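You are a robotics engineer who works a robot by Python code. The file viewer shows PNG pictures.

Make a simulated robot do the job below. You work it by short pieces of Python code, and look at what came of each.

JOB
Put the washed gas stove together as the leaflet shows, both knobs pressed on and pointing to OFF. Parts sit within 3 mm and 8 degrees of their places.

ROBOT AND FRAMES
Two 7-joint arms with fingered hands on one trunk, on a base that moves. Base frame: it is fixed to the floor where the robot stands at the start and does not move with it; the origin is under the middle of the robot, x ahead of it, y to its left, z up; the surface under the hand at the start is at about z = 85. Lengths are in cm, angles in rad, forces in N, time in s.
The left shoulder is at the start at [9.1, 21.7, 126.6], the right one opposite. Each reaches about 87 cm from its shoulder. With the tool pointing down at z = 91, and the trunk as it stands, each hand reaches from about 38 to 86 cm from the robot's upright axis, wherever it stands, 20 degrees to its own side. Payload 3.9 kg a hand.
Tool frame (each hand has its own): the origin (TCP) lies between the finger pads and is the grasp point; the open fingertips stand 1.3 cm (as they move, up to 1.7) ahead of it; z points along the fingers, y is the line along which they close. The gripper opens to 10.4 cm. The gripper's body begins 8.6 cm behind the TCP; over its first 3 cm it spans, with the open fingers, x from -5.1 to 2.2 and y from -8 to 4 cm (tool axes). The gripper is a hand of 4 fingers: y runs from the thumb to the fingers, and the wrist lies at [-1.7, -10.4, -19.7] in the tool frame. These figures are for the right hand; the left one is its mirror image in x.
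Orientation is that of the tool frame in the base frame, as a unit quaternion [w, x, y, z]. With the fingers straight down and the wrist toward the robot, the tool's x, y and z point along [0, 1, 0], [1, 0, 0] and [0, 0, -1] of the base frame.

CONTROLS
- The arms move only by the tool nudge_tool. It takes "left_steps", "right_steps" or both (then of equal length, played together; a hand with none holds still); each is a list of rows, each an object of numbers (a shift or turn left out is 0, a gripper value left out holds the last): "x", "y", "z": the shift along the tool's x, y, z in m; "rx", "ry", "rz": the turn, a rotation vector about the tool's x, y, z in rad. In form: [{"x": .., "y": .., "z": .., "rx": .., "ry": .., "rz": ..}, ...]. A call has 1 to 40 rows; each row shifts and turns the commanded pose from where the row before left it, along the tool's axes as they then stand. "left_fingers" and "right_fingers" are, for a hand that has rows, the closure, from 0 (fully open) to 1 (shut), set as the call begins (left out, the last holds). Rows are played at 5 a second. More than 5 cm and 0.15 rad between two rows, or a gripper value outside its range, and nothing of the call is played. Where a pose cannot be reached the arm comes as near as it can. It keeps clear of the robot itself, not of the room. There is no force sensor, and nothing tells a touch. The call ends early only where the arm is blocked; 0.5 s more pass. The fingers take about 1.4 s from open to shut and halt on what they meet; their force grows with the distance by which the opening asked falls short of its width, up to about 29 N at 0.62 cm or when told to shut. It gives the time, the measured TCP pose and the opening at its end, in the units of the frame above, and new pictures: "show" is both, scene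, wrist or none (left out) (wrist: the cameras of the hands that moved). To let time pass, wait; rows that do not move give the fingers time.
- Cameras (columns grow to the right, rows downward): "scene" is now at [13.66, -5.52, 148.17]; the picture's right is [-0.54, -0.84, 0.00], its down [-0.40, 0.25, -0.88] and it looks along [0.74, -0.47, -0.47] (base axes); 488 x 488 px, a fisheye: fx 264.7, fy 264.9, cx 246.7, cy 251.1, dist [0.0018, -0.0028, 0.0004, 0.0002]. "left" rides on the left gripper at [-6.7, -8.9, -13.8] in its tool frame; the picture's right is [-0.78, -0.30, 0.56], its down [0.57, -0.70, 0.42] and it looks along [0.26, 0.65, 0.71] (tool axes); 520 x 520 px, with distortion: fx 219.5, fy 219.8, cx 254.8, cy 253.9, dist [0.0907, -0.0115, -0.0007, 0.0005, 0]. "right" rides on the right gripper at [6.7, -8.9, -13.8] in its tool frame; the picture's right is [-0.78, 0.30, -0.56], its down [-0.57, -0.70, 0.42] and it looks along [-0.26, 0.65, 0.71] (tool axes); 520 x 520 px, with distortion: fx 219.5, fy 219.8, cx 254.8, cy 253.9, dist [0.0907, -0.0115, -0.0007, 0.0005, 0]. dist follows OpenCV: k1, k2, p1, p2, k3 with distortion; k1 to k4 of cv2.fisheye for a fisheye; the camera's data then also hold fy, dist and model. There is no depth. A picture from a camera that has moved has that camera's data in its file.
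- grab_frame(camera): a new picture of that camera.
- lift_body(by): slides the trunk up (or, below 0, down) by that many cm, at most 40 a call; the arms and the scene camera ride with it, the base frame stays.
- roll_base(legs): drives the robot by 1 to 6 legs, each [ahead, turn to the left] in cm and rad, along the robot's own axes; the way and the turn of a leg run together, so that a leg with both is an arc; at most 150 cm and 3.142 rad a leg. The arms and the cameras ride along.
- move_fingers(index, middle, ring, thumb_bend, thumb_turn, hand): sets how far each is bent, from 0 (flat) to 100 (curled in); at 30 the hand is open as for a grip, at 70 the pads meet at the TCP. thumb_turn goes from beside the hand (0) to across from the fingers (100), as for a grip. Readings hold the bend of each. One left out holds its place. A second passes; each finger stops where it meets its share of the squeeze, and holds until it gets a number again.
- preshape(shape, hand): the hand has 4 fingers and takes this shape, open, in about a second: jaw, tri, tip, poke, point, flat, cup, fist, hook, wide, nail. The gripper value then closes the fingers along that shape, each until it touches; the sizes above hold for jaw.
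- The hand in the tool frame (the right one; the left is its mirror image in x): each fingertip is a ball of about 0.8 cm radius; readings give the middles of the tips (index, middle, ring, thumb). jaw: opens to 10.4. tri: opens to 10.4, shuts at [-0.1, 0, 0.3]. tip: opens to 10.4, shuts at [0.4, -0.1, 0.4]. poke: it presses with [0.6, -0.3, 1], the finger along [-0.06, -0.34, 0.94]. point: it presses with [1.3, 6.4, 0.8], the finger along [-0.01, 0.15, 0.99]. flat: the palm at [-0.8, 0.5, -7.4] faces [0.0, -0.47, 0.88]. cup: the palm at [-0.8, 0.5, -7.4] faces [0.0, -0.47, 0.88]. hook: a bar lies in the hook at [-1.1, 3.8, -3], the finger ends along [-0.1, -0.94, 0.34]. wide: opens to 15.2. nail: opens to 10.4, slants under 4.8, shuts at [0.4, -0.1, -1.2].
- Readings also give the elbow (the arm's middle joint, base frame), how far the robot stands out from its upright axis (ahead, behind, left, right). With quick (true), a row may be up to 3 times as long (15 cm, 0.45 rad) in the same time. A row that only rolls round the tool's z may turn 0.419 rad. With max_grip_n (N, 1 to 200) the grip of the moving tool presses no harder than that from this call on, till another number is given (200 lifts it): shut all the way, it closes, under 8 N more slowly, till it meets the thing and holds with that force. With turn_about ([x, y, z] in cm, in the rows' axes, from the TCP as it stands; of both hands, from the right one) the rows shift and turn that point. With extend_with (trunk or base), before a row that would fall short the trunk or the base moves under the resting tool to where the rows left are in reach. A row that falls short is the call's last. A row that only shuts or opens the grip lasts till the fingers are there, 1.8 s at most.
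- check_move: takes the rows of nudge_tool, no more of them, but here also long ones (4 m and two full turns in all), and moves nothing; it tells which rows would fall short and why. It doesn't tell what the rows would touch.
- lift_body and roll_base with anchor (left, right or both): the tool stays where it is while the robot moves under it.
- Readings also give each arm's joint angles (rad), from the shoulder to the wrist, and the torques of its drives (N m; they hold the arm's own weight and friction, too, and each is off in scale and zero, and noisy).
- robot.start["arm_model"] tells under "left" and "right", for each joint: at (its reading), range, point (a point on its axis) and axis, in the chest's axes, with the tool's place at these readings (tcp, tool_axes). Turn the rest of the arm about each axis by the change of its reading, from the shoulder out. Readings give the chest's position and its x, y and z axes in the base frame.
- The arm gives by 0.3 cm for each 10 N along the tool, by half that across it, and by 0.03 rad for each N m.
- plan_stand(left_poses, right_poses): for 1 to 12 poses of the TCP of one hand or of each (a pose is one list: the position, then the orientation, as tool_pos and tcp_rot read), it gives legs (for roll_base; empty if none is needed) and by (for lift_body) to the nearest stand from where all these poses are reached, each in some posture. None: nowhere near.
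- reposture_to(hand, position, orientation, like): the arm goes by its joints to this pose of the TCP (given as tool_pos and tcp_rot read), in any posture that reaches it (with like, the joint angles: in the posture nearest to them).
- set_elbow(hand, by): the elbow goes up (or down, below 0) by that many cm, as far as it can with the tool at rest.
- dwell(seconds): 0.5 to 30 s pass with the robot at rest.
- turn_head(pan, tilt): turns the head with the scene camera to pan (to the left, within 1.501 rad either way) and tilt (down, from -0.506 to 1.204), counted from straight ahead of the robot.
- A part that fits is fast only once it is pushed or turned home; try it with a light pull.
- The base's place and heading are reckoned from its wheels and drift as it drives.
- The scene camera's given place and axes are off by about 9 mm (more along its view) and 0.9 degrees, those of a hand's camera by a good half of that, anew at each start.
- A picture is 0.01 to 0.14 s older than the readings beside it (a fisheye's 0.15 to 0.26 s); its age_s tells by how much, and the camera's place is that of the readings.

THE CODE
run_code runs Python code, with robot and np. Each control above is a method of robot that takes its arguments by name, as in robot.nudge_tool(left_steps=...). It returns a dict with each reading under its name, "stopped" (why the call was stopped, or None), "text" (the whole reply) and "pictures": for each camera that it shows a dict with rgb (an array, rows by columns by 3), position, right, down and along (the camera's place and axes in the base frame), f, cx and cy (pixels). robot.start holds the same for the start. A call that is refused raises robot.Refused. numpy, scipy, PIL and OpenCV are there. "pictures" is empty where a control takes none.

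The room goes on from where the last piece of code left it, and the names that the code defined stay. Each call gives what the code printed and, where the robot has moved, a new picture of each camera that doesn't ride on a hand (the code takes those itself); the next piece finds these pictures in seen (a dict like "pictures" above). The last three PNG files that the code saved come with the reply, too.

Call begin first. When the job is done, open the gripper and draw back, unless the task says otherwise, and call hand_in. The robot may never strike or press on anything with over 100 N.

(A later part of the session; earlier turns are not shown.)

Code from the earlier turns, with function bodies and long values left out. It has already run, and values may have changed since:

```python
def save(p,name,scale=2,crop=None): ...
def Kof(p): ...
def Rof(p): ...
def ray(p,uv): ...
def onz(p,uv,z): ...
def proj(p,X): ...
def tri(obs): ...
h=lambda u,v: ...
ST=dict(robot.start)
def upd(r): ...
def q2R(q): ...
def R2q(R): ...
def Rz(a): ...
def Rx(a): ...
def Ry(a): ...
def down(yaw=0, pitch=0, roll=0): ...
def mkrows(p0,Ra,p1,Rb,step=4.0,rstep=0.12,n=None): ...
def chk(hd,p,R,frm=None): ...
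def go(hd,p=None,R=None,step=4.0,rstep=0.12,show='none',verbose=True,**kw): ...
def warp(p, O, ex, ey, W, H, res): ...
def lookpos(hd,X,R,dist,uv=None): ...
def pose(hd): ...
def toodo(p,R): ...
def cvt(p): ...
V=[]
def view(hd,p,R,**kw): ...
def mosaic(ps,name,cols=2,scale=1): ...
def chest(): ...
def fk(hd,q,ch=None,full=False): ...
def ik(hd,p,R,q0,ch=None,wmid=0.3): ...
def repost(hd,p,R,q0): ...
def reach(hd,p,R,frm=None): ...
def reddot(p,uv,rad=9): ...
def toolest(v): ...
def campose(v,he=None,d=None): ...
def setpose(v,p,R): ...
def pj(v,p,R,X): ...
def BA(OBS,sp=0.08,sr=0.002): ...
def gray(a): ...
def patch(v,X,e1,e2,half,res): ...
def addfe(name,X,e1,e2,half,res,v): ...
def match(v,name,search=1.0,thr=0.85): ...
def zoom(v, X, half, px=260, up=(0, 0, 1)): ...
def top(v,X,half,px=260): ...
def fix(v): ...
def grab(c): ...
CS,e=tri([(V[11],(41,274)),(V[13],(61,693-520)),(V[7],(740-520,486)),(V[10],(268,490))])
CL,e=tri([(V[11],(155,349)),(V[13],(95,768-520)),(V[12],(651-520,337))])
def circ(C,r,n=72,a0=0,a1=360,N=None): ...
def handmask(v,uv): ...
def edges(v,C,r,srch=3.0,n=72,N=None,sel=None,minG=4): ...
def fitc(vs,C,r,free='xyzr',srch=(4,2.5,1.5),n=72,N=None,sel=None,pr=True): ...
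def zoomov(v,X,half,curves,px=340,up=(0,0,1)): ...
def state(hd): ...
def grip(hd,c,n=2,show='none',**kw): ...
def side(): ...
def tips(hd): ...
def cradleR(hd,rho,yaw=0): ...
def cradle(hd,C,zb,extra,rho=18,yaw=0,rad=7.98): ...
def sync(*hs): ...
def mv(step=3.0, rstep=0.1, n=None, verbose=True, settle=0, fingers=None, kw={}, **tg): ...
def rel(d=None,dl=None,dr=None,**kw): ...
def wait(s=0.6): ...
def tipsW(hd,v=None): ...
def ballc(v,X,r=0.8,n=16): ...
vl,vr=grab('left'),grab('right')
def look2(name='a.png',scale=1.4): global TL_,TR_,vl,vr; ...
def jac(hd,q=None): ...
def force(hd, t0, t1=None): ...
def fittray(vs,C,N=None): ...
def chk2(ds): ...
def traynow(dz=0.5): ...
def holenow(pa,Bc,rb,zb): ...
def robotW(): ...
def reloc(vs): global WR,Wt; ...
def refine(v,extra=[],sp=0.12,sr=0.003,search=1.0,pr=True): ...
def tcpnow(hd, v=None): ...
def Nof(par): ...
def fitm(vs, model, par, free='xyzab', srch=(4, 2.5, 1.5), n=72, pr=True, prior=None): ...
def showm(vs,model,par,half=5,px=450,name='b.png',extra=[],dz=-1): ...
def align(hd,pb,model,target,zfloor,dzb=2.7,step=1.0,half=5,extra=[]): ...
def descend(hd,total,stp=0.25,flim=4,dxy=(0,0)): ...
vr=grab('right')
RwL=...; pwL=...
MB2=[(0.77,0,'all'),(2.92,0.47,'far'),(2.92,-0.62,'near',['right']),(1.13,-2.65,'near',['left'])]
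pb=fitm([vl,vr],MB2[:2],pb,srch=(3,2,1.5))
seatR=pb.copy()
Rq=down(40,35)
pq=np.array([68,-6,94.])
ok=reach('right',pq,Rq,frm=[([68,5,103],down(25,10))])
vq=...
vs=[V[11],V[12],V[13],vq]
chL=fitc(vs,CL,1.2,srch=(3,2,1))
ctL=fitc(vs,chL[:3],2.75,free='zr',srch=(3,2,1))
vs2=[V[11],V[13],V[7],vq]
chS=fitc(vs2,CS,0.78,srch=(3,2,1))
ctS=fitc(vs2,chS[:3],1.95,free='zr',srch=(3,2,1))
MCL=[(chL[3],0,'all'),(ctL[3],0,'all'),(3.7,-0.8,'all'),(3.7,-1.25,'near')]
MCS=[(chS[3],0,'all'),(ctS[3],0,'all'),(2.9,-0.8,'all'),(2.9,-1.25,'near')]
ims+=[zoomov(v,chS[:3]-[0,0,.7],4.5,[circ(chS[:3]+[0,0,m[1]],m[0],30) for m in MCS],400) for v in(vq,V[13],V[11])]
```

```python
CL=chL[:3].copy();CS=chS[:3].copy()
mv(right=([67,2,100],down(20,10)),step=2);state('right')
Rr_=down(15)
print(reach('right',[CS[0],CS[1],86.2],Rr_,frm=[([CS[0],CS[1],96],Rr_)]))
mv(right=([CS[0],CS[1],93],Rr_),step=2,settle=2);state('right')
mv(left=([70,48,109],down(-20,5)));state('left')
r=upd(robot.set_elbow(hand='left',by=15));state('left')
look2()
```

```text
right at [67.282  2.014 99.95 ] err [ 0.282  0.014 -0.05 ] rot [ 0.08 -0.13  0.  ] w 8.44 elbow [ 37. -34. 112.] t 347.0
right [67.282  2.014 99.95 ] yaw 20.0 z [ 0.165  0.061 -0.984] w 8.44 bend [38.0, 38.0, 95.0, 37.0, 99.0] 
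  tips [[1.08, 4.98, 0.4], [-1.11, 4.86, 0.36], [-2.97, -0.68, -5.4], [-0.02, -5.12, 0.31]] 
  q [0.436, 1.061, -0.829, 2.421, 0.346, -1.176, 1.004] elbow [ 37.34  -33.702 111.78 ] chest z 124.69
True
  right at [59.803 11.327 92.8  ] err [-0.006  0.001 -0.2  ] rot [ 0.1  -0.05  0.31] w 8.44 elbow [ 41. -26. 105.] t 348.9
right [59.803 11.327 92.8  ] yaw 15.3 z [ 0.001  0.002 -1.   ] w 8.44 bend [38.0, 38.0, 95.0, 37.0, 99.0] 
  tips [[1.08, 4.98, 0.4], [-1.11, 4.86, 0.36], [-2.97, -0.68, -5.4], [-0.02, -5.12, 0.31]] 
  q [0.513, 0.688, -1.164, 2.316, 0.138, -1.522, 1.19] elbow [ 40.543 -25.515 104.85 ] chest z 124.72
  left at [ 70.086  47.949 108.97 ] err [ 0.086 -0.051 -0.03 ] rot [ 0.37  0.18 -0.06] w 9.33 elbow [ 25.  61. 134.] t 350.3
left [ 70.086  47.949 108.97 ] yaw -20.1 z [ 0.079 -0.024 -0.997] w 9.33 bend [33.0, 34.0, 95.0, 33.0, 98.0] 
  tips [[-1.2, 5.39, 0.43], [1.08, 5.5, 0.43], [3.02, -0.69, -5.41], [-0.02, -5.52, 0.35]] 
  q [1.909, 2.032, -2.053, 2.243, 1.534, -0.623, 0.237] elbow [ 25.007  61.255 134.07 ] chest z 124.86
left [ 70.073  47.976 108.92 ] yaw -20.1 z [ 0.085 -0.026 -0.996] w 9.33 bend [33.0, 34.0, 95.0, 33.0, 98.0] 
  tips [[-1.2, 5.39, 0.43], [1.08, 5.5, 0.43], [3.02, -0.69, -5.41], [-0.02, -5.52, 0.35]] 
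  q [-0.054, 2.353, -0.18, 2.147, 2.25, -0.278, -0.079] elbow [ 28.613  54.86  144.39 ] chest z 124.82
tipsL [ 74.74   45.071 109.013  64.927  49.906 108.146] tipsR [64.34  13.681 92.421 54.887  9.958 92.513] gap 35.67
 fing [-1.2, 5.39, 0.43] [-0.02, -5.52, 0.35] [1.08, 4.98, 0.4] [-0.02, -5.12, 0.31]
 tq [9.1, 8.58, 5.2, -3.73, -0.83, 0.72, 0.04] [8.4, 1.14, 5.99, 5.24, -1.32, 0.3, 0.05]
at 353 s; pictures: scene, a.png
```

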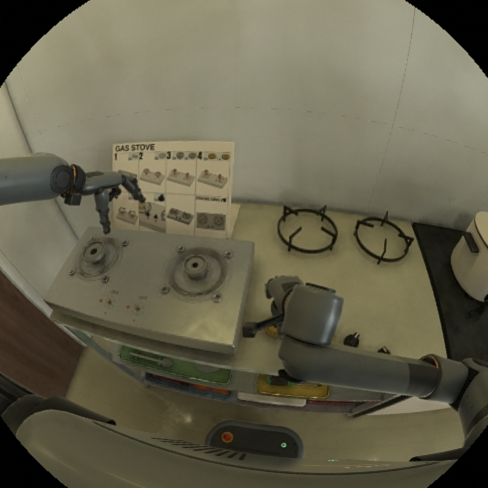

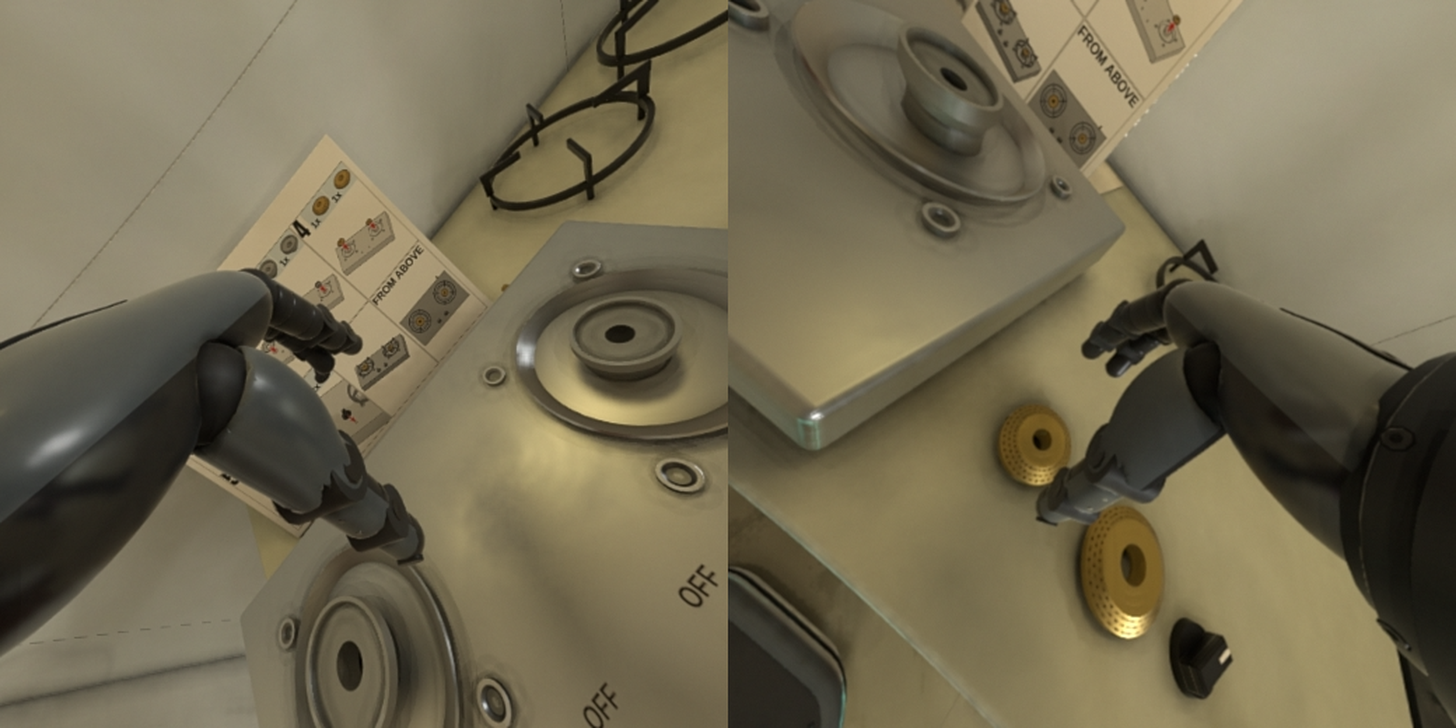

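```python
def repost2(hd,p,R,like):
    po,Ro=toodo(p,R)
    r=upd(robot.reposture_to(hand=hd,position=[float(x) for x in po],orientation=R2q(Ro),like=[float(x) for x in like]));print(r['stopped']);wait(0.5);sync(hd);state(hd)
repost2('left',[74,46,106],down(-15,5),[-0.1,1.4,-0.17,2.3,0.9,-0.9,0.6])
MCS=[(0.78,0,'all'),(1.93,0,'all')];MCL=[(1.18,0,'all'),(2.71,0,'all')]
vr=grab('right');refine(vr);c_=fitm([vr],MCS,CS,free='xy');p,R=tcpnow('right',vr);print(p)
grip('right',0.27,2,max_grip_n=12)
rel(dr=np.array([c_[0],c_[1],87.2])-p,step=1.5,settle=2)
vr=grab('right');refine(vr);c_=fitm([vr],MCS,CS,free='xy');p,R=tcpnow('right',vr);print(p,tips('right'))
rel(dr=np.array([c_[0],c_[1],86.7])-p,n=1,settle=2)
descend('right',0.7,stp=0.12,flim=2.5);look2('a.png')
```

```text
None
left [ 73.965  46.038 105.95 ] yaw -15.0 z [ 0.083 -0.025 -0.996] w 9.33 bend [33.0, 34.0, 95.0, 33.0, 98.0] 
  tips [[-1.2, 5.39, 0.43], [1.08, 5.5, 0.43], [3.02, -0.69, -5.41], [-0.02, -5.52, 0.35]] 
  q [0.119, 1.419, -0.103, 2.115, 1.187, -0.969, 0.401] elbow [ 29.614  62.187 120.42 ] chest z 124.71
  refine right 5 med 0.14 max 0.32 [-0.01   0.052 -0.009 -0.061  0.011  0.074]
  fitm [59.89  11.233 86.759] tilt deg [0. 0.] n 143 med 0.11 inl 0.87
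[59.804 11.384 92.828]
  right at [59.949 11.108 87.   ] err [ 0.054 -0.067 -0.372] rot [ 0.1  -0.05  0.31] w 7.82 elbow [ 39. -26. 104.] t 358.5
  refine: no marks
  fitm [59.885 11.204 86.759] tilt deg [0. 0.] n 120 med 0.12 inl 0.80
[59.96  11.168 87.137] [[ 1.12  4.65  0.37]
 [-1.12  4.65  0.42]
 [-2.97 -0.68 -5.4 ]
 [ 0.02 -4.7   0.29]]
  right at [59.981 11.134 86.71 ] err [ 0.161 -0.077 -0.224] rot [ 0.1  -0.05  0.31] w 7.82 elbow [ 39. -26. 104.] t 359.2
  down 0.12 meas -0.01 F [-0.   0.2  0.3] w 7.82
  down 0.24 meas 0.08 F [ 0.8  0.3 -0.8] w 7.82
  down 0.36 meas 0.24 F [ 0.9  0.8 -1. ] w 7.82
  down 0.48 meas 0.30 F [ 0.3  0.5 -0.4] w 7.82
  down 0.60 meas 0.35 F [ 0.1  0.5 -1.7] w 7.81
  down 0.70 meas 0.46 F [ 1.   1.5 -4.2] w 7.77
tipsL [ 78.899  43.425 106.022  68.701  47.381 105.143] tipsR [64.244 13.425 85.938 55.508  9.916 85.979] gap 33.73
 fing [-1.2, 5.39, 0.43] [-0.02, -5.52, 0.35] [1.12, 4.65, 0.37] [0.02, -4.7, 0.29]
 tq [9.86, 10.5, 8.55, 3.6, -1.16, 0.85, 0.03] [7.32, 0.42, 4.77, 4.73, -0.85, 0.27, 0.08]
at 363 s; pictures: scene, a.png
```

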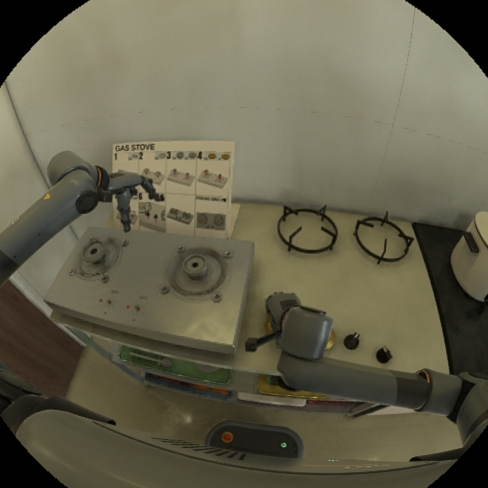

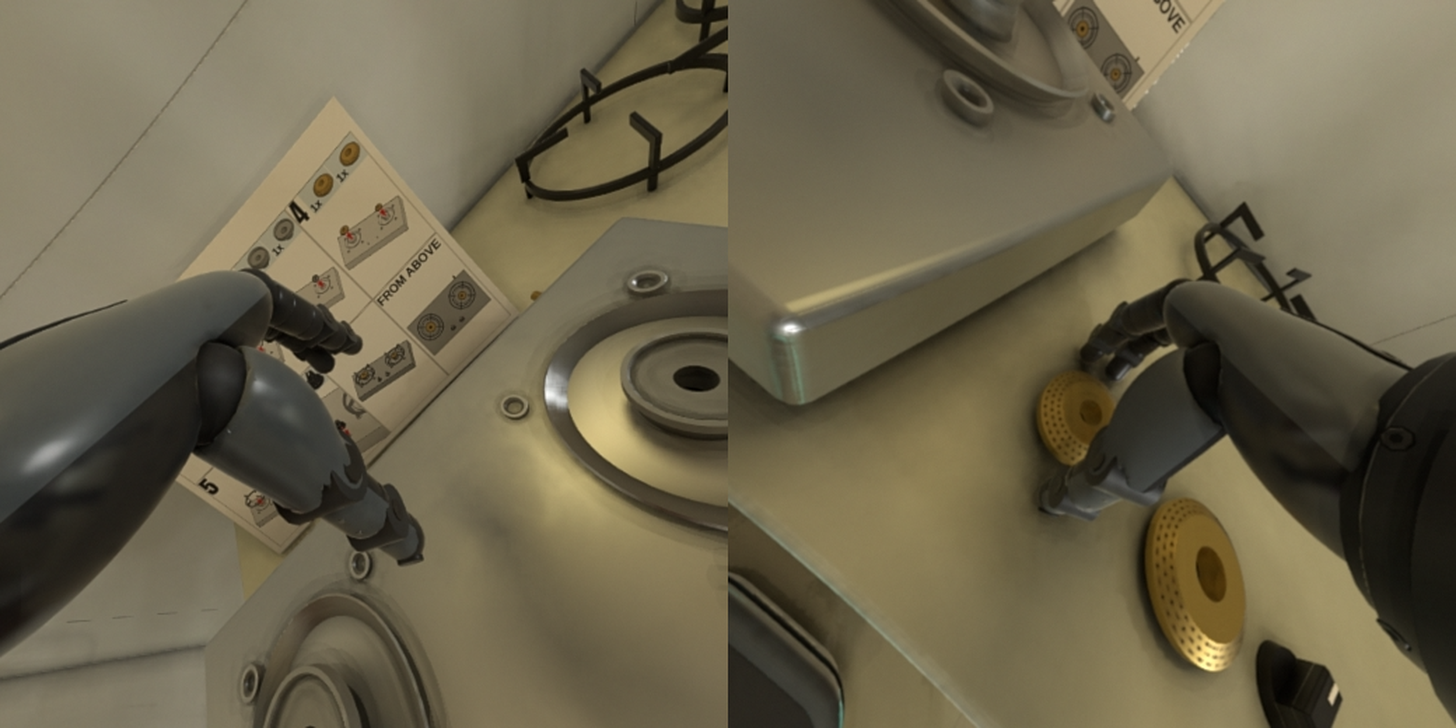

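```python
grip('right',1.0,1,max_grip_n=12);wait(0.5);state('right')
rel(dr=[0,0,1.2],step=0.4,settle=1)
def inhand(hd,model,guess,free='xyz',v=None):
    v=v or grab(hd);p,R=tcpnow(hd,v);g=np.r_[p+R@np.array(guess[:3]),0,0]
    c=fitm([v],model,g,free=free,srch=(6,3,1.5),pr=False);loc=R.T@(c[:3]-p);print('  in hand',loc,'tilt',np.degrees(c[3:]).round(1),'z',c[2].round(2));return loc,v,c
loc,v1,c1=inhand('right',MCS,[0,0,-0.5]);wait(3);loc,v2,c2=inhand('right',MCS,loc);state('right')
mosaic([zoomov(v,c[:3],5,[circ(c[:3],m[0],30) for m in MCS],500) for v,c in((v1,c1),(v2,c2))],'b.png')
```

```text
right [59.986 11.313 86.31 ] yaw 15.3 z [ 0.003  0.003 -1.   ] w 5.45 bend [51.0, 52.0, 95.0, 47.0, 100.0] 
  tips [[1.07, 3.26, 0.35], [-1.09, 3.2, 0.38], [-2.97, -0.68, -5.4], [0.01, -3.87, 0.24]] 
  q [0.442, 0.684, -1.234, 2.169, 0.021, -1.353, 1.215] elbow [ 38.843 -26.174 103.78 ] chest z 124.69
  right at [60.057 11.158 87.19 ] err [ 0.238 -0.052 -0.244] rot [ 0.1  -0.05  0.31] w 4.84 elbow [ 39. -26. 104.] t 365.5
  in hand [-0.017 -0.287 -0.579] tilt [0. 0.] z 87.82
  in hand [-0.113 -0.095 -0.307] tilt [0. 0.] z 87.53
right [60.057 11.158 87.18 ] yaw 15.3 z [ 0.001  0.002 -1.   ] w 4.89 bend [53.0, 53.0, 100.0, 49.0, 100.0] 
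  tips [[0.93, 3.0, 0.35], [-1.14, 3.0, 0.41], [-2.96, -0.41, -6.45], [-0.01, -3.72, 0.27]] 
  q [0.457, 0.691, -1.23, 2.196, 0.042, -1.377, 1.216] elbow [ 39.116 -25.838 103.98 ] chest z 124.7
at 369 s; pictures: scene, b.png
```

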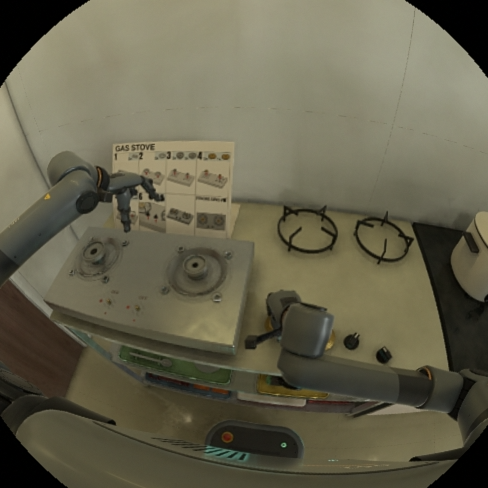

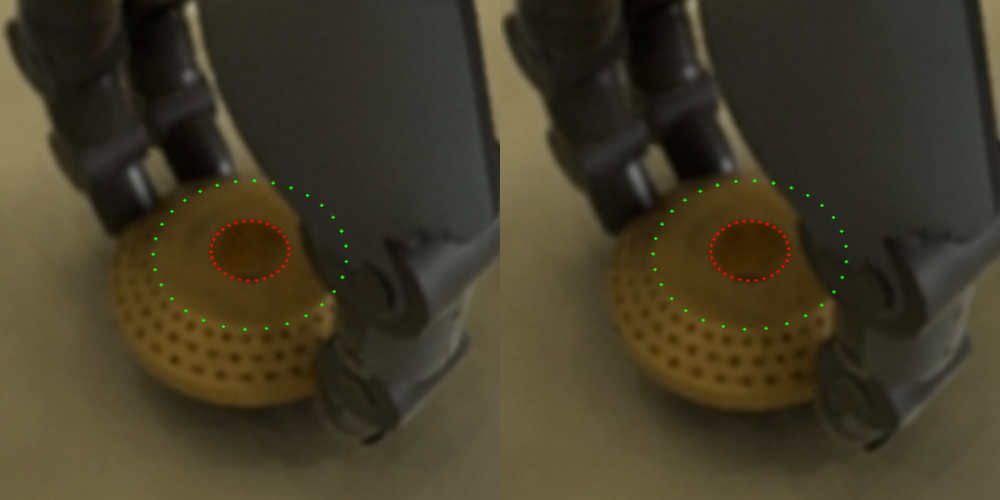

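```python
print(proj(v1,c1[:3]),proj(v2,c2[:3]))
if np.linalg.norm(proj(v1,c1[:3])-proj(v2,c2[:3]))<1.0:
    print(reach('left',pwL,RwL))
    mv(left=(pwL+[0,0,0.5],RwL))
    rel(dr=[0,0,13],step=2.5);mv(right=([68.2,32,99.5],down(15)),step=2.5,settle=2)
    look2();refine(vl);refine(vr);p,R=tcpnow('right',vr)
    MCS2=MCS+[(2.92,-1.27,'near')]
    pb=fitm([vl,vr],MCS,p+R@[0,-0.25,-0.5]);pb=fitm([vl,vr],MCS2,pb,srch=(2.5,1.5));showm([vl,vr],MCS2,pb,extra=[circ(seatR[:3]+[0,0,0.47],2.92,24)],dz=-2)
    print(proj(vr,pb[:3]))
```

```text
[259.4   295.961] [259.049 295.622]
True
  left at [ 69.109  49.999 102.53 ] err [ 0.109 -0.001  0.03 ] rot [-0.06 -0.54 -0.18] w 9.33 elbow [ 23.  61. 115.] t 369.9
  right at [ 60.025  11.276 100.41 ] err [ 0.205  0.065 -0.024] rot [ 0.1  -0.05  0.31] w 4.9 elbow [ 44. -25. 107.] t 371.6
  right at [68.372 31.918 99.38 ] err [ 0.172 -0.082 -0.12 ] rot [ 0.1  -0.05  0.31] w 4.9 elbow [ 51.  -5. 111.] t 374.1
tipsL [ 72.416  45.683 103.677  65.216  53.274 100.368] tipsR [70.975 33.589 99.053 64.738 30.917 99.131] gap 17.23
 fing [-1.2, 5.39, 0.43] [-0.02, -5.52, 0.35] [0.93, 3.0, 0.35] [-0.01, -3.72, 0.27]
 tq [6.93, 10.73, 8.46, 4.97, -0.35, 0.84, 0.12] [13.42, -1.42, 8.09, 4.34, -1.56, 0.31, 0.08]
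  refine left 10 med 0.10 max 0.40 [-0.043 -0.018 -0.035  0.022  0.052 -0.13 ]
  refine right 17 med 0.08 max 0.40 [ 0.074  0.158 -0.042 -0.03   0.044  0.125]
  fitm [68.21  31.978 99.837] tilt deg [ 0.1 -0.2] n 249 med 0.26 inl 0.88
  fitm [68.236 31.956 99.818] tilt deg [0.  0.4] n 301 med 0.26 inl 0.80
[259.473 295.725]
at 374 s; pictures: scene, a.png, b.png
```

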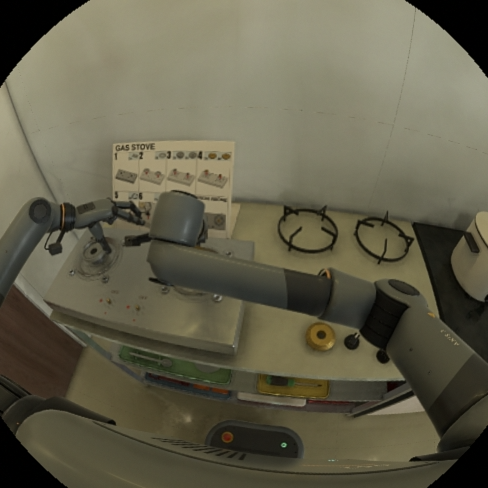

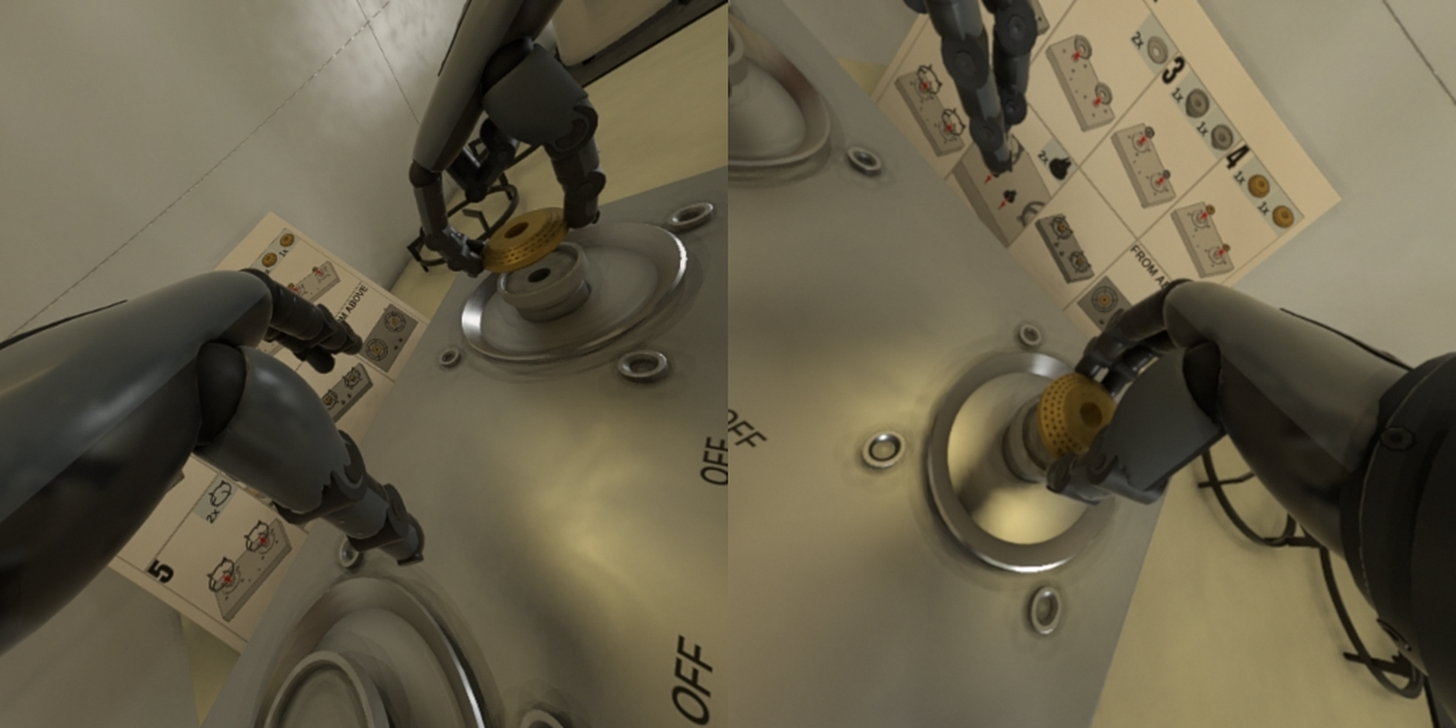

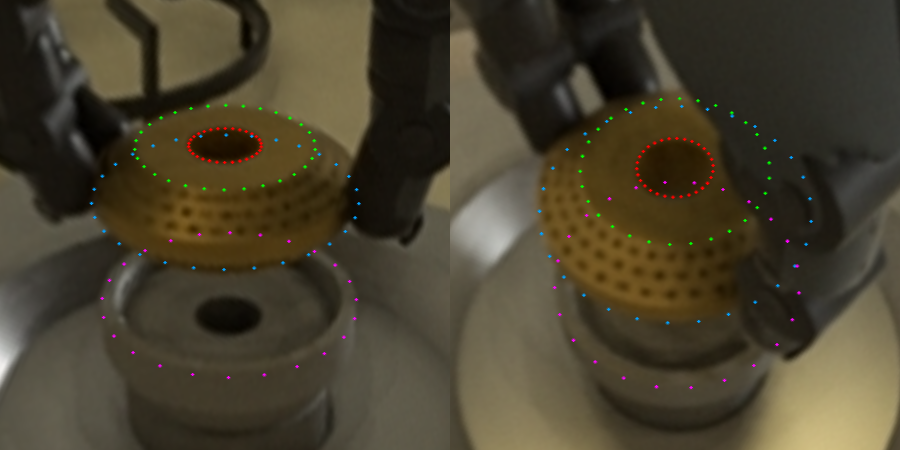

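```python
tg=np.array([68.12,31.96,0]);ex_=[circ(seatR[:3]+[0,0,0.47],2.92,24)]
pb=align('right',pb,MCS2,tg,97.9,dzb=1.7,step=0.6,extra=ex_)
off=(pb[:3]-Nof(pb)*1.2)[:2]-tg[:2]
rel(dr=np.r_[-off,0],n=1,settle=1)
descend('right',pb[2]-97.1+0.3,stp=0.2,flim=4)
look2();refine(vl);refine(vr);pb[2]=tcpnow('right',vr)[0][2]+0.45;pb=fitm([vl,vr],MCS2,pb,srch=(3,2,1.5));showm([vl,vr],MCS2,pb)
```

```text
right at [68.261 31.943 97.55 ] err [ 0.177 -0.068 -0.032] rot [ 0.1  -0.05  0.31] w 4.9 elbow [ 51.  -6. 110.] t 375.3
tipsL [ 72.43   45.655 103.667  65.234  53.25  100.356] tipsR [70.891 33.697 97.21  64.658 31.017 97.288] gap 17.10
 fing [-1.2, 5.39, 0.43] [-0.02, -5.52, 0.35] [0.93, 3.0, 0.35] [-0.01, -3.72, 0.27]
 tq [7.16, 11.39, 8.29, 4.75, -0.28, 0.83, 0.03] [13.66, -2.23, 8.23, 4.27, -1.45, 0.19, 0.05]
  refine left 10 med 0.10 max 0.41 [-0.06   0.019 -0.031  0.015  0.048 -0.073]
  refine right 18 med 0.08 max 0.62 [ 0.03   0.034 -0.047  0.033  0.06  -0.003]
  fitm [68.107 31.921 97.929] tilt deg [ 0.4 -0.6] n 308 med 0.14 inl 0.90
  off [-0.021 -0.027]
  right at [68.248 31.948 97.56 ] err [ 0.142 -0.089 -0.022] rot [ 0.1  -0.05  0.31] w 4.9 elbow [ 51.  -6. 110.] t 375.8
  down 0.20 meas 0.21 F [ 0.2 -0.  -0.5] w 4.9
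  down 0.40 meas 0.40 F [ 0.1  0.5 -0.4] w 4.9
  down 0.60 meas 0.65 F [ 0.1  0.4 -0.7] w 4.9
  down 0.80 meas 0.61 F [ 0.2  0.8 -0.8] w 4.9
  down 1.00 meas 0.81 F [ 0.2  1.2 -3.8] w 4.89
  down 1.13 meas 0.85 F [-0.2  1.1 -6.5] w 4.83
tipsL [ 72.387  45.672 103.685  65.201  53.269 100.357] tipsR [71.001 33.736 96.363 64.766 31.057 96.416] gap 17.07
 fing [-1.2, 5.39, 0.43] [-0.02, -5.52, 0.35] [0.93, 3.0, 0.35] [-0.01, -3.72, 0.27]
 tq [6.65, 10.83, 8.17, 4.5, -0.33, 0.84, 0.07] [11.11, -2.22, 6.02, 2.82, -0.54, 0.14, 0.03]
  refine left 10 med 0.11 max 0.35 [-0.075 -0.003 -0.027  0.037  0.061 -0.101]
  refine right 17 med 0.07 max 0.28 [ 0.008  0.036 -0.019  0.014  0.041  0.037]
  fitm [68.209 31.947 97.156] tilt deg [ 0.  -0.7] n 303 med 0.12 inl 0.87
at 379 s; pictures: scene, a.png, b.png
```

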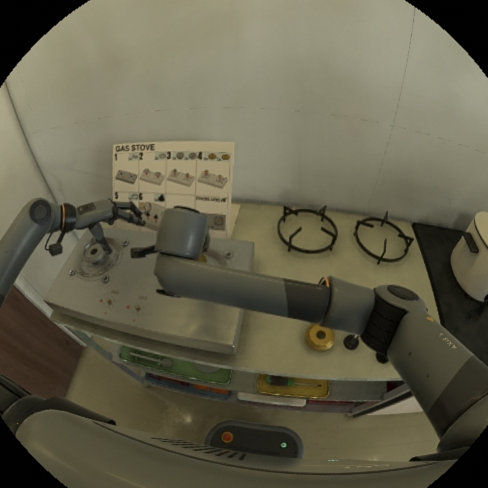

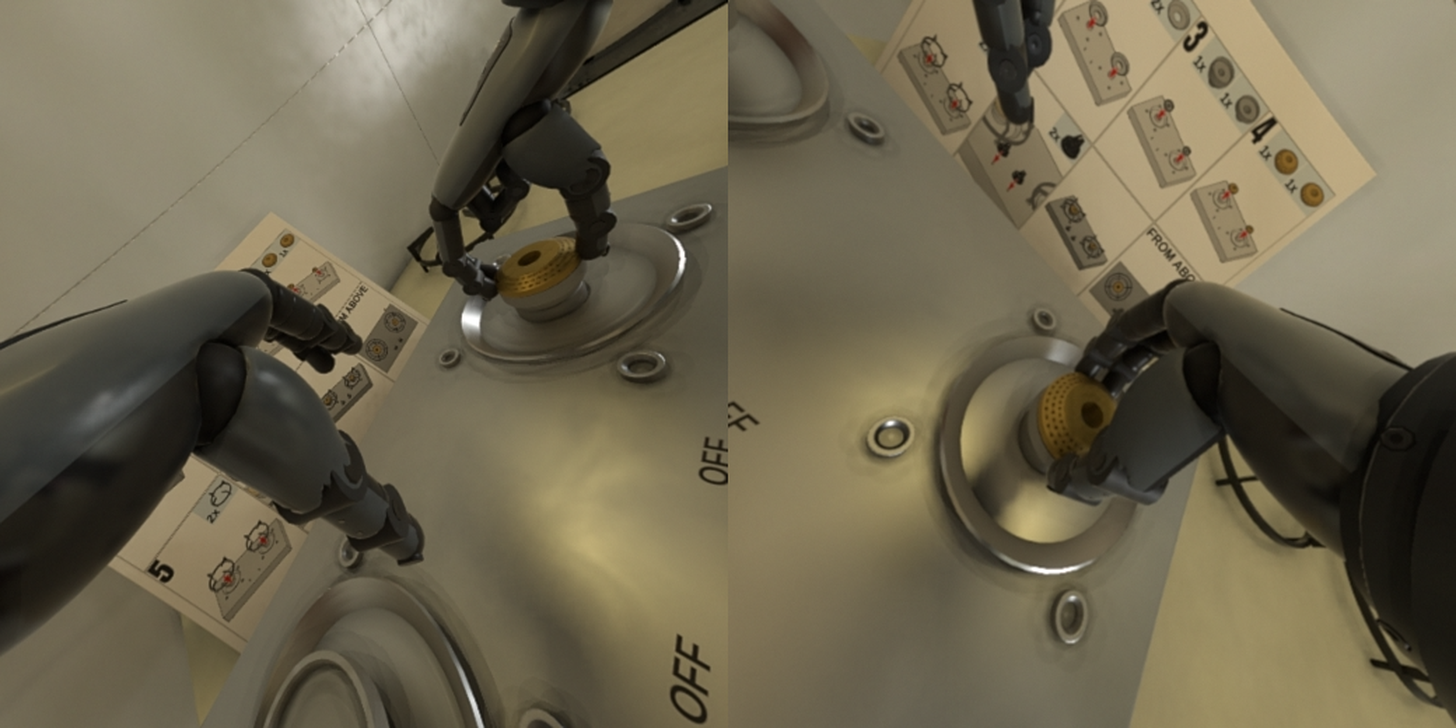

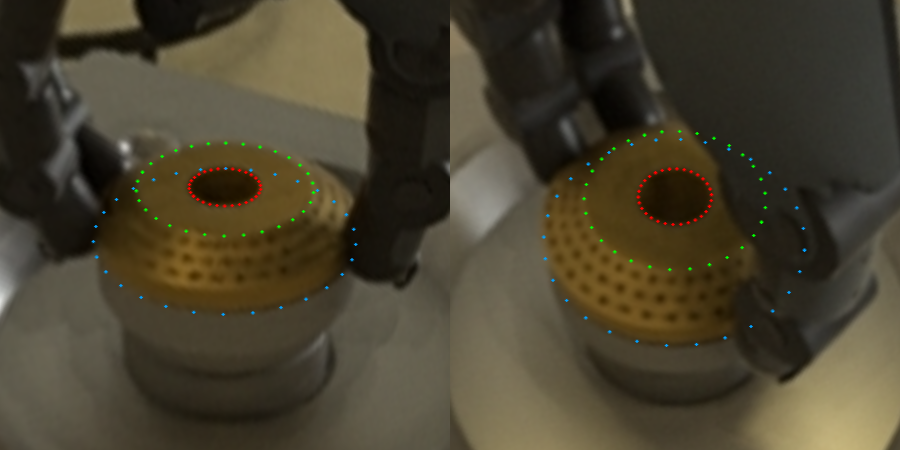

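```python
rel(dr=[0,0,0.15],n=1,verbose=False);grip('right',0.2,3);rel(dr=[0,0,7],step=1.5,settle=2)
look2(None);refine(vl);refine(vr);pb=fitm([vl,vr],MCS2,pb,srch=(3,2,1.5));showm([vl,vr],MCS2,pb);capR=pb.copy()
mv(right=([72,-22,104],down(5)),step=4)
Rl=down(-25)
print(reach('left',[CL[0],CL[1],86.2],Rl,frm=[([66,25,106],down(-25,5)),([CL[0],CL[1],100],Rl)]))
mv(left=([66,25,106],down(-25,5)));mv(left=([CL[0],CL[1]+2,101],Rl));mv(left=([CL[0],CL[1],93],Rl),step=2,settle=2);state('left')
look2()
```

```text
right at [ 68.332  32.076 103.47 ] err [ 0.226  0.038 -0.133] rot [ 0.1  -0.05  0.31] w 8.49 elbow [ 53.  -5. 114.] t 383.0
tipsL [ 72.313  45.664 103.675  65.118  53.258 100.36 ] tipsR [ 72.792  34.41  103.125  63.475  30.719 103.217] gap 16.90
 fing [-1.2, 5.39, 0.43] [-0.02, -5.52, 0.35] [1.05, 4.92, 0.39] [-0.06, -5.04, 0.29]
 tq [6.89, 11.49, 8.45, 5.18, -0.36, 0.83, 0.05] [13.72, -0.82, 8.59, 2.9, -1.24, 0.25, -0.02]
  refine left 10 med 0.10 max 0.43 [ 0.027  0.007 -0.04   0.05   0.016 -0.077]
  refine right 14 med 0.06 max 0.36 [-0.032  0.063  0.015 -0.007  0.009  0.059]
  fitm [68.191 31.978 97.215] tilt deg [-0. -0.] n 334 med 0.15 inl 0.75
  right at [ 72.418 -21.882 104.05 ] err [0.418 0.118 0.05 ] rot [ 0.04 -0.16  0.43] w 8.49 elbow [ 30. -39. 123.] t 386.2
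True
  left at [ 66.066  24.931 106.18 ] err [ 0.066 -0.069  0.18 ] rot [ 0.25 -0.09  0.  ] w 9.33 elbow [ 36.  60. 116.] t 388.6
  left at [ 58.546   2.7   100.95 ] err [ 0.149  0.163 -0.05 ] rot [0.24 0.24 0.1 ] w 9.33 elbow [ 48.  40. 107.] t 391.0
  left at [58.45   0.372 92.92 ] err [ 0.052 -0.165 -0.08 ] rot [0.24 0.24 0.1 ] w 9.33 elbow [ 46.  40. 105.] t 392.6
left [58.45   0.372 92.92 ] yaw -24.9 z [-0.004  0.004 -1.   ] w 9.33 bend [33.0, 34.0, 95.0, 33.0, 98.0] 
  tips [[-1.2, 5.39, 0.43], [1.08, 5.5, 0.43], [3.02, -0.69, -5.41], [-0.02, -5.52, 0.35]] 
  q [0.738, 0.414, -1.311, 2.107, 0.211, -1.525, 1.21] elbow [ 46.385  40.334 105.31 ] chest z 124.73
tipsL [62.857 -2.967 92.486 53.459  2.698 92.628] tipsR [ 77.084 -20.333 103.739  67.265 -22.339 103.811] gap 21.20
 fing [-1.2, 5.39, 0.43] [-0.02, -5.52, 0.35] [1.05, 4.92, 0.39] [-0.06, -5.04, 0.29]
 tq [10.11, -1.36, 5.88, 8.08, -1.4, 0.4, 0.05] [8.86, 10.56, 9.47, 0.28, -1.09, 0.45, 0.04]
at 393 s; pictures: scene, b.png, a.png
```

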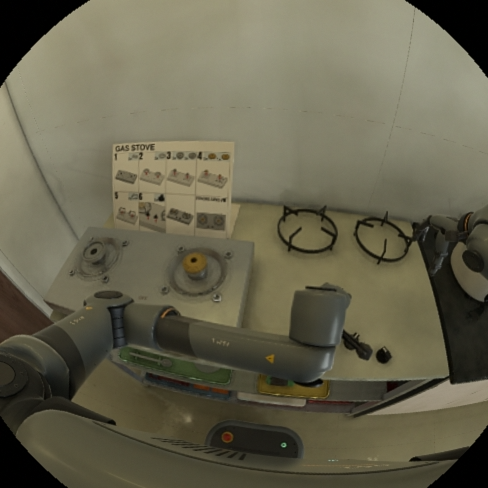

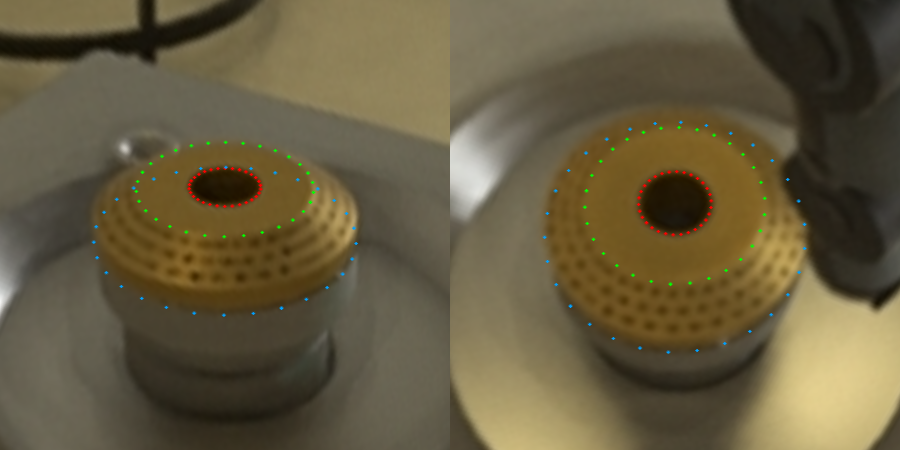

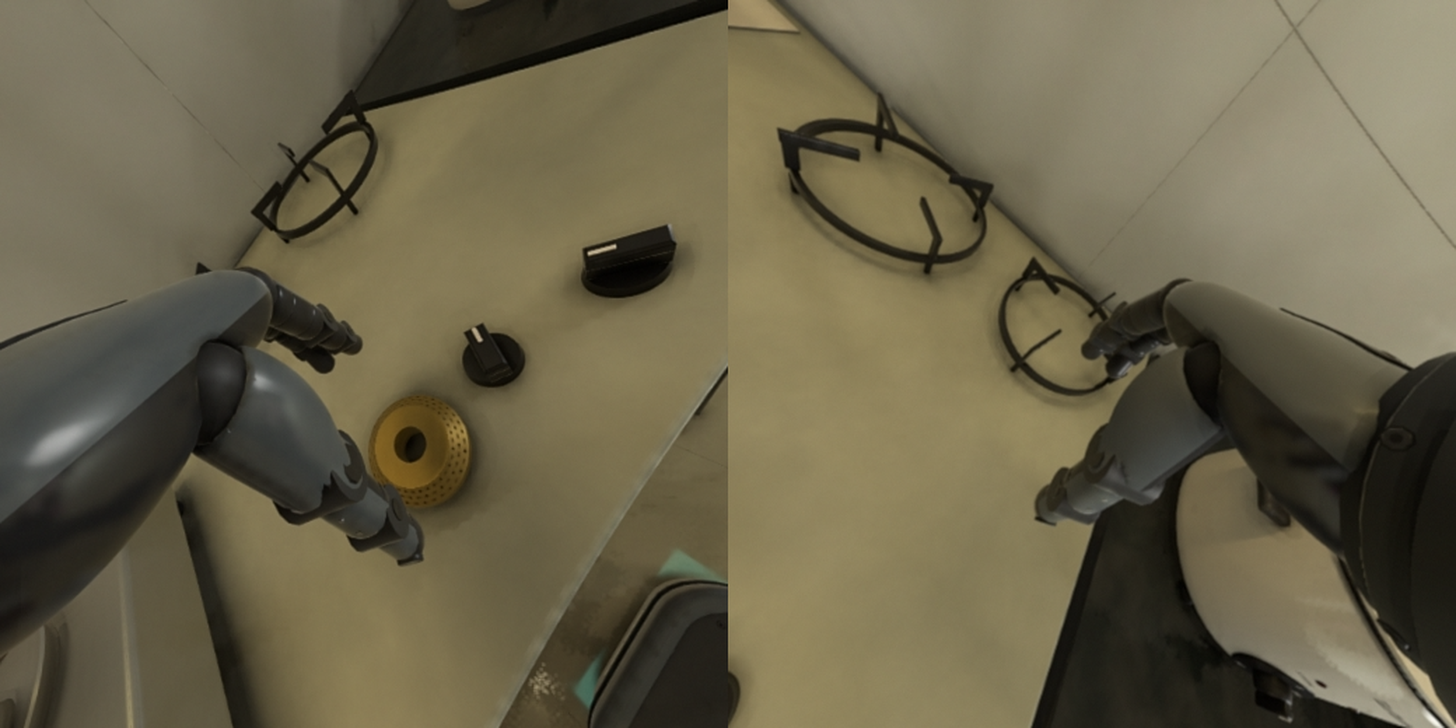

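```python
r=upd(robot.set_elbow(hand='left',by=9));state('left')
vl=grab('left');c_=fitm([vl],MCL,CL,free='xy');p,R=tcpnow('left',vl);print(p)
rel(dl=np.array([c_[0],c_[1],87.3])-p,step=1.5,settle=2)
vl=grab('left');c_=fitm([vl],MCL,CL,free='xy');p,R=tcpnow('left',vl);print(p,tips('left'))
rel(dl=np.array([c_[0],c_[1],86.7])-p,n=1,settle=2)
descend('left',0.8,stp=0.12,flim=2.5);look2(None)
grip('left',1.0,1,max_grip_n=14);wait(0.5);state('left')
rel(dl=[0,0,1.3],step=0.4,settle=1)
loc,v1,c1=inhand('left',MCL,[0,0,-0.5]);wait(3);loc,v2,c2=inhand('left',MCL,loc);state('left');print(proj(v1,c1[:3]),proj(v2,c2[:3]))
mosaic([zoomov(v,c[:3],5,[circ(c[:3],m[0],30) for m in MCL],500) for v,c in((v1,c1),(v2,c2))],'b.png')
```

```text
left [58.463  0.367 92.9  ] yaw -24.9 z [-0.003  0.006 -1.   ] w 9.33 bend [33.0, 34.0, 95.0, 33.0, 98.0] 
  tips [[-1.2, 5.39, 0.43], [1.08, 5.5, 0.43], [3.02, -0.69, -5.41], [-0.02, -5.52, 0.35]] 
  q [1.065, 0.532, -1.527, 2.145, 0.384, -1.407, 1.499] elbow [ 51.92   41.477 113.68 ] chest z 124.74
  fitm [58.508  0.348 86.801] tilt deg [0. 0.] n 137 med 0.10 inl 0.95
[58.491  0.385 92.931]
  left at [58.539  0.513 87.24 ] err [ 0.124  0.013 -0.129] rot [ 0.32  0.16 -0.05] w 9.33 elbow [ 51.  41. 111.] t 394.9
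  fitm [58.661  0.461 86.801] tilt deg [0. 0.] n 113 med 0.11 inl 0.88
[58.563  0.505 87.24 ] [[-1.2   5.39  0.43]
 [ 1.08  5.5   0.43]
 [ 3.02 -0.69 -5.41]
 [-0.02 -5.52  0.35]]
  left at [58.595  0.44  86.73 ] err [ 0.083 -0.016 -0.098] rot [ 0.16  0.16 -0.05] w 9.33 elbow [ 51.  41. 112.] t 395.6
  down 0.12 meas 0.09 F [-0.3 -0.4 -1. ] w 9.33
  down 0.24 meas 0.10 F [ 0.8 -0.5 -1. ] w 9.33
  down 0.36 meas 0.27 F [ 0.7 -1.1 -1.7] w 9.33
  down 0.48 meas 0.49 F [-0.5 -0.8 -1.6] w 9.33
  down 0.60 meas 0.51 F [-1.1  0.3 -2.3] w 9.33
  down 0.72 meas 0.48 F [-1.2 -0.3 -4.5] w 9.42
tipsL [63.007 -2.943 85.831 53.608  2.722 85.9  ] tipsR [ 77.031 -20.208 103.792  67.213 -22.223 103.861] gap 21.11
 fing [-1.2, 5.39, 0.43] [-0.02, -5.52, 0.35] [1.05, 4.92, 0.39] [-0.06, -5.04, 0.29]
 tq [10.59, 0.66, 4.59, 6.37, -0.85, 0.23, 0.06] [8.81, 9.97, 9.5, 0.22, -1.1, 0.47, 0.04]
left [58.669  0.209 86.23 ] yaw -25.0 z [ 0.006  0.003 -1.   ] w 7.71 bend [34.0, 45.0, 95.0, 41.0, 99.0] 
  tips [[-1.12, 5.58, 0.5], [1.11, 4.16, 0.36], [3.02, -0.69, -5.41], [-0.06, -4.62, 0.25]] 
  q [0.984, 0.487, -1.628, 1.997, 0.244, -1.288, 1.532] elbow [ 50.746  40.445 110.95 ] chest z 124.61
  left at [58.646  0.353 87.27 ] err [ 0.134 -0.103 -0.138] rot [ 0.16  0.16 -0.05] w 7.14 elbow [ 51.  41. 111.] t 403.0
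  in hand [-0.07  -0.163 -0.998] tilt [0. 0.] z 88.22
  in hand [-0.037 -0.188 -1.066] tilt [0. 0.] z 88.28
left [58.655  0.357 87.27 ] yaw -25.0 z [-0.003  0.003 -1.   ] w 7.11 bend [41.0, 44.0, 100.0, 44.0, 100.0] 
  tips [[-1.11, 4.34, 0.56], [1.1, 4.2, 0.35], [2.98, -0.38, -6.55], [0.11, -4.04, 0.32]] 
  q [1.007, 0.496, -1.62, 2.025, 0.278, -1.306, 1.534] elbow [ 50.96   40.909 111.44 ] chest z 124.59
[250.306 297.135] [249.493 297.397]
at 406 s; pictures: scene, b.png
```

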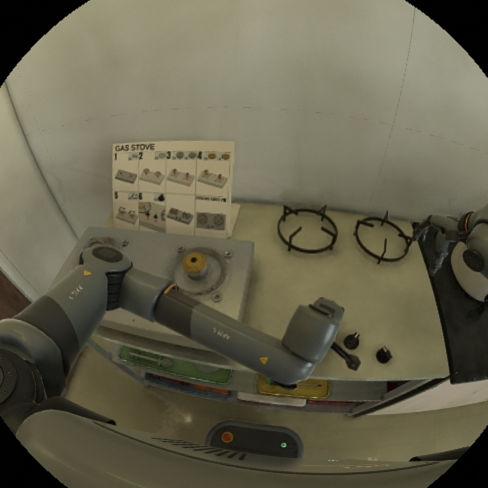

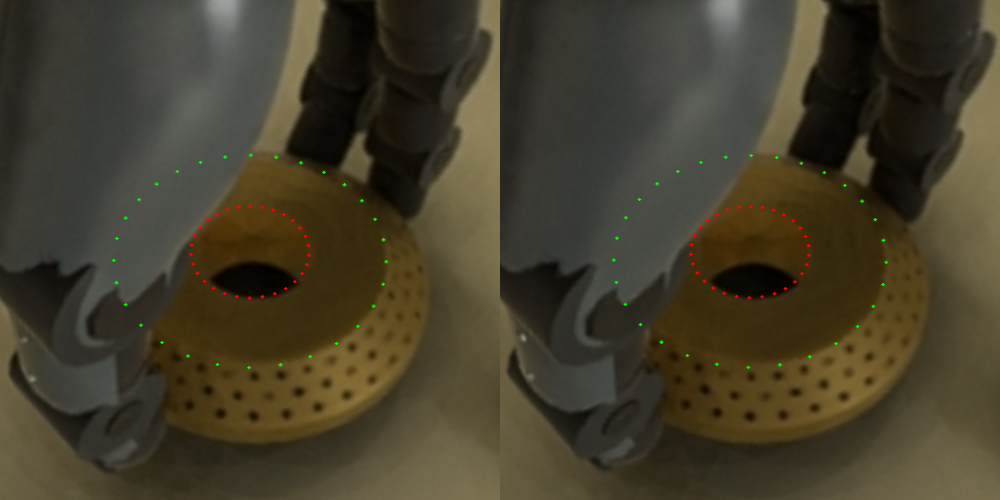

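```python
Rq=down(50,20);pq=np.array([70,-19,98.])
if reach('right',pq,Rq):
    mv(right=(pq,Rq),settle=2);state('right')
    look2();refine(vr);p,R=tcpnow('left',vl)
    MCL2=MCL+[(3.7,-1.27,'near')]
    pb=fitm([vl,vr],MCL,p+R@[0,0,-0.6],srch=(6,3,1.5));pb=fitm([vl,vr],MCL2,pb,srch=(2.5,1.5));showm([vl,vr],MCL2,pb,half=6)
    print(R.T@(pb[:3]-p),proj(vl,pb[:3]),tips('left'),ST['left_gripper_width'])
```

```text
right at [ 70.218 -19.266  98.29 ] err [ 0.218 -0.266  0.29 ] rot [ 0.25 -0.27  0.19] w 8.49 elbow [ 26. -39. 117.] t 408.3
right [ 70.218 -19.266  98.29 ] yaw 50.2 z [ 0.223  0.267 -0.938] w 8.49 bend [38.0, 38.0, 95.0, 37.0, 98.0] 
  tips [[1.05, 4.92, 0.39], [-1.11, 4.93, 0.35], [-3.02, -0.75, -5.44], [-0.06, -5.04, 0.29]] 
  q [-0.098, 1.306, -0.016, 2.0, 1.908, -0.74, -0.766] elbow [ 26.448 -38.928 117.13 ] chest z 124.9
tipsL [62.093 -2.537 86.572 54.885  1.998 86.95 ] tipsR [ 72.516 -14.848  99.545  67.364 -22.76   96.182] gap 18.53
 fing [-1.11, 4.34, 0.56] [-0.03, -4.11, 0.25] [1.05, 4.92, 0.39] [-0.06, -5.04, 0.29]
 tq [13.33, 0.6, 8.04, 7.65, -1.61, 0.12, 0.06] [8.1, 11.06, 9.14, 1.84, -0.23, 0.5, 0.09]
  refine right 22 med 0.09 max 0.63 [-0.014 -0.056 -0.066  0.008  0.115  0.119]
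  fitm [58.793  0.261 87.731] tilt deg [1.4 0.3] n 210 med 0.41 inl 0.70
  fitm [58.823  0.283 87.712] tilt deg [1.4 0.3] n 249 med 0.38 inl 0.71
[ 0.075  0.179 -0.544] [250.959 296.061] [[-1.11  4.34  0.56]
 [ 1.1   4.2   0.35]
 [ 2.98 -0.38 -6.55]
 [-0.03 -4.11  0.25]] 6.96
at 408 s; pictures: scene, a.png, b.png
```

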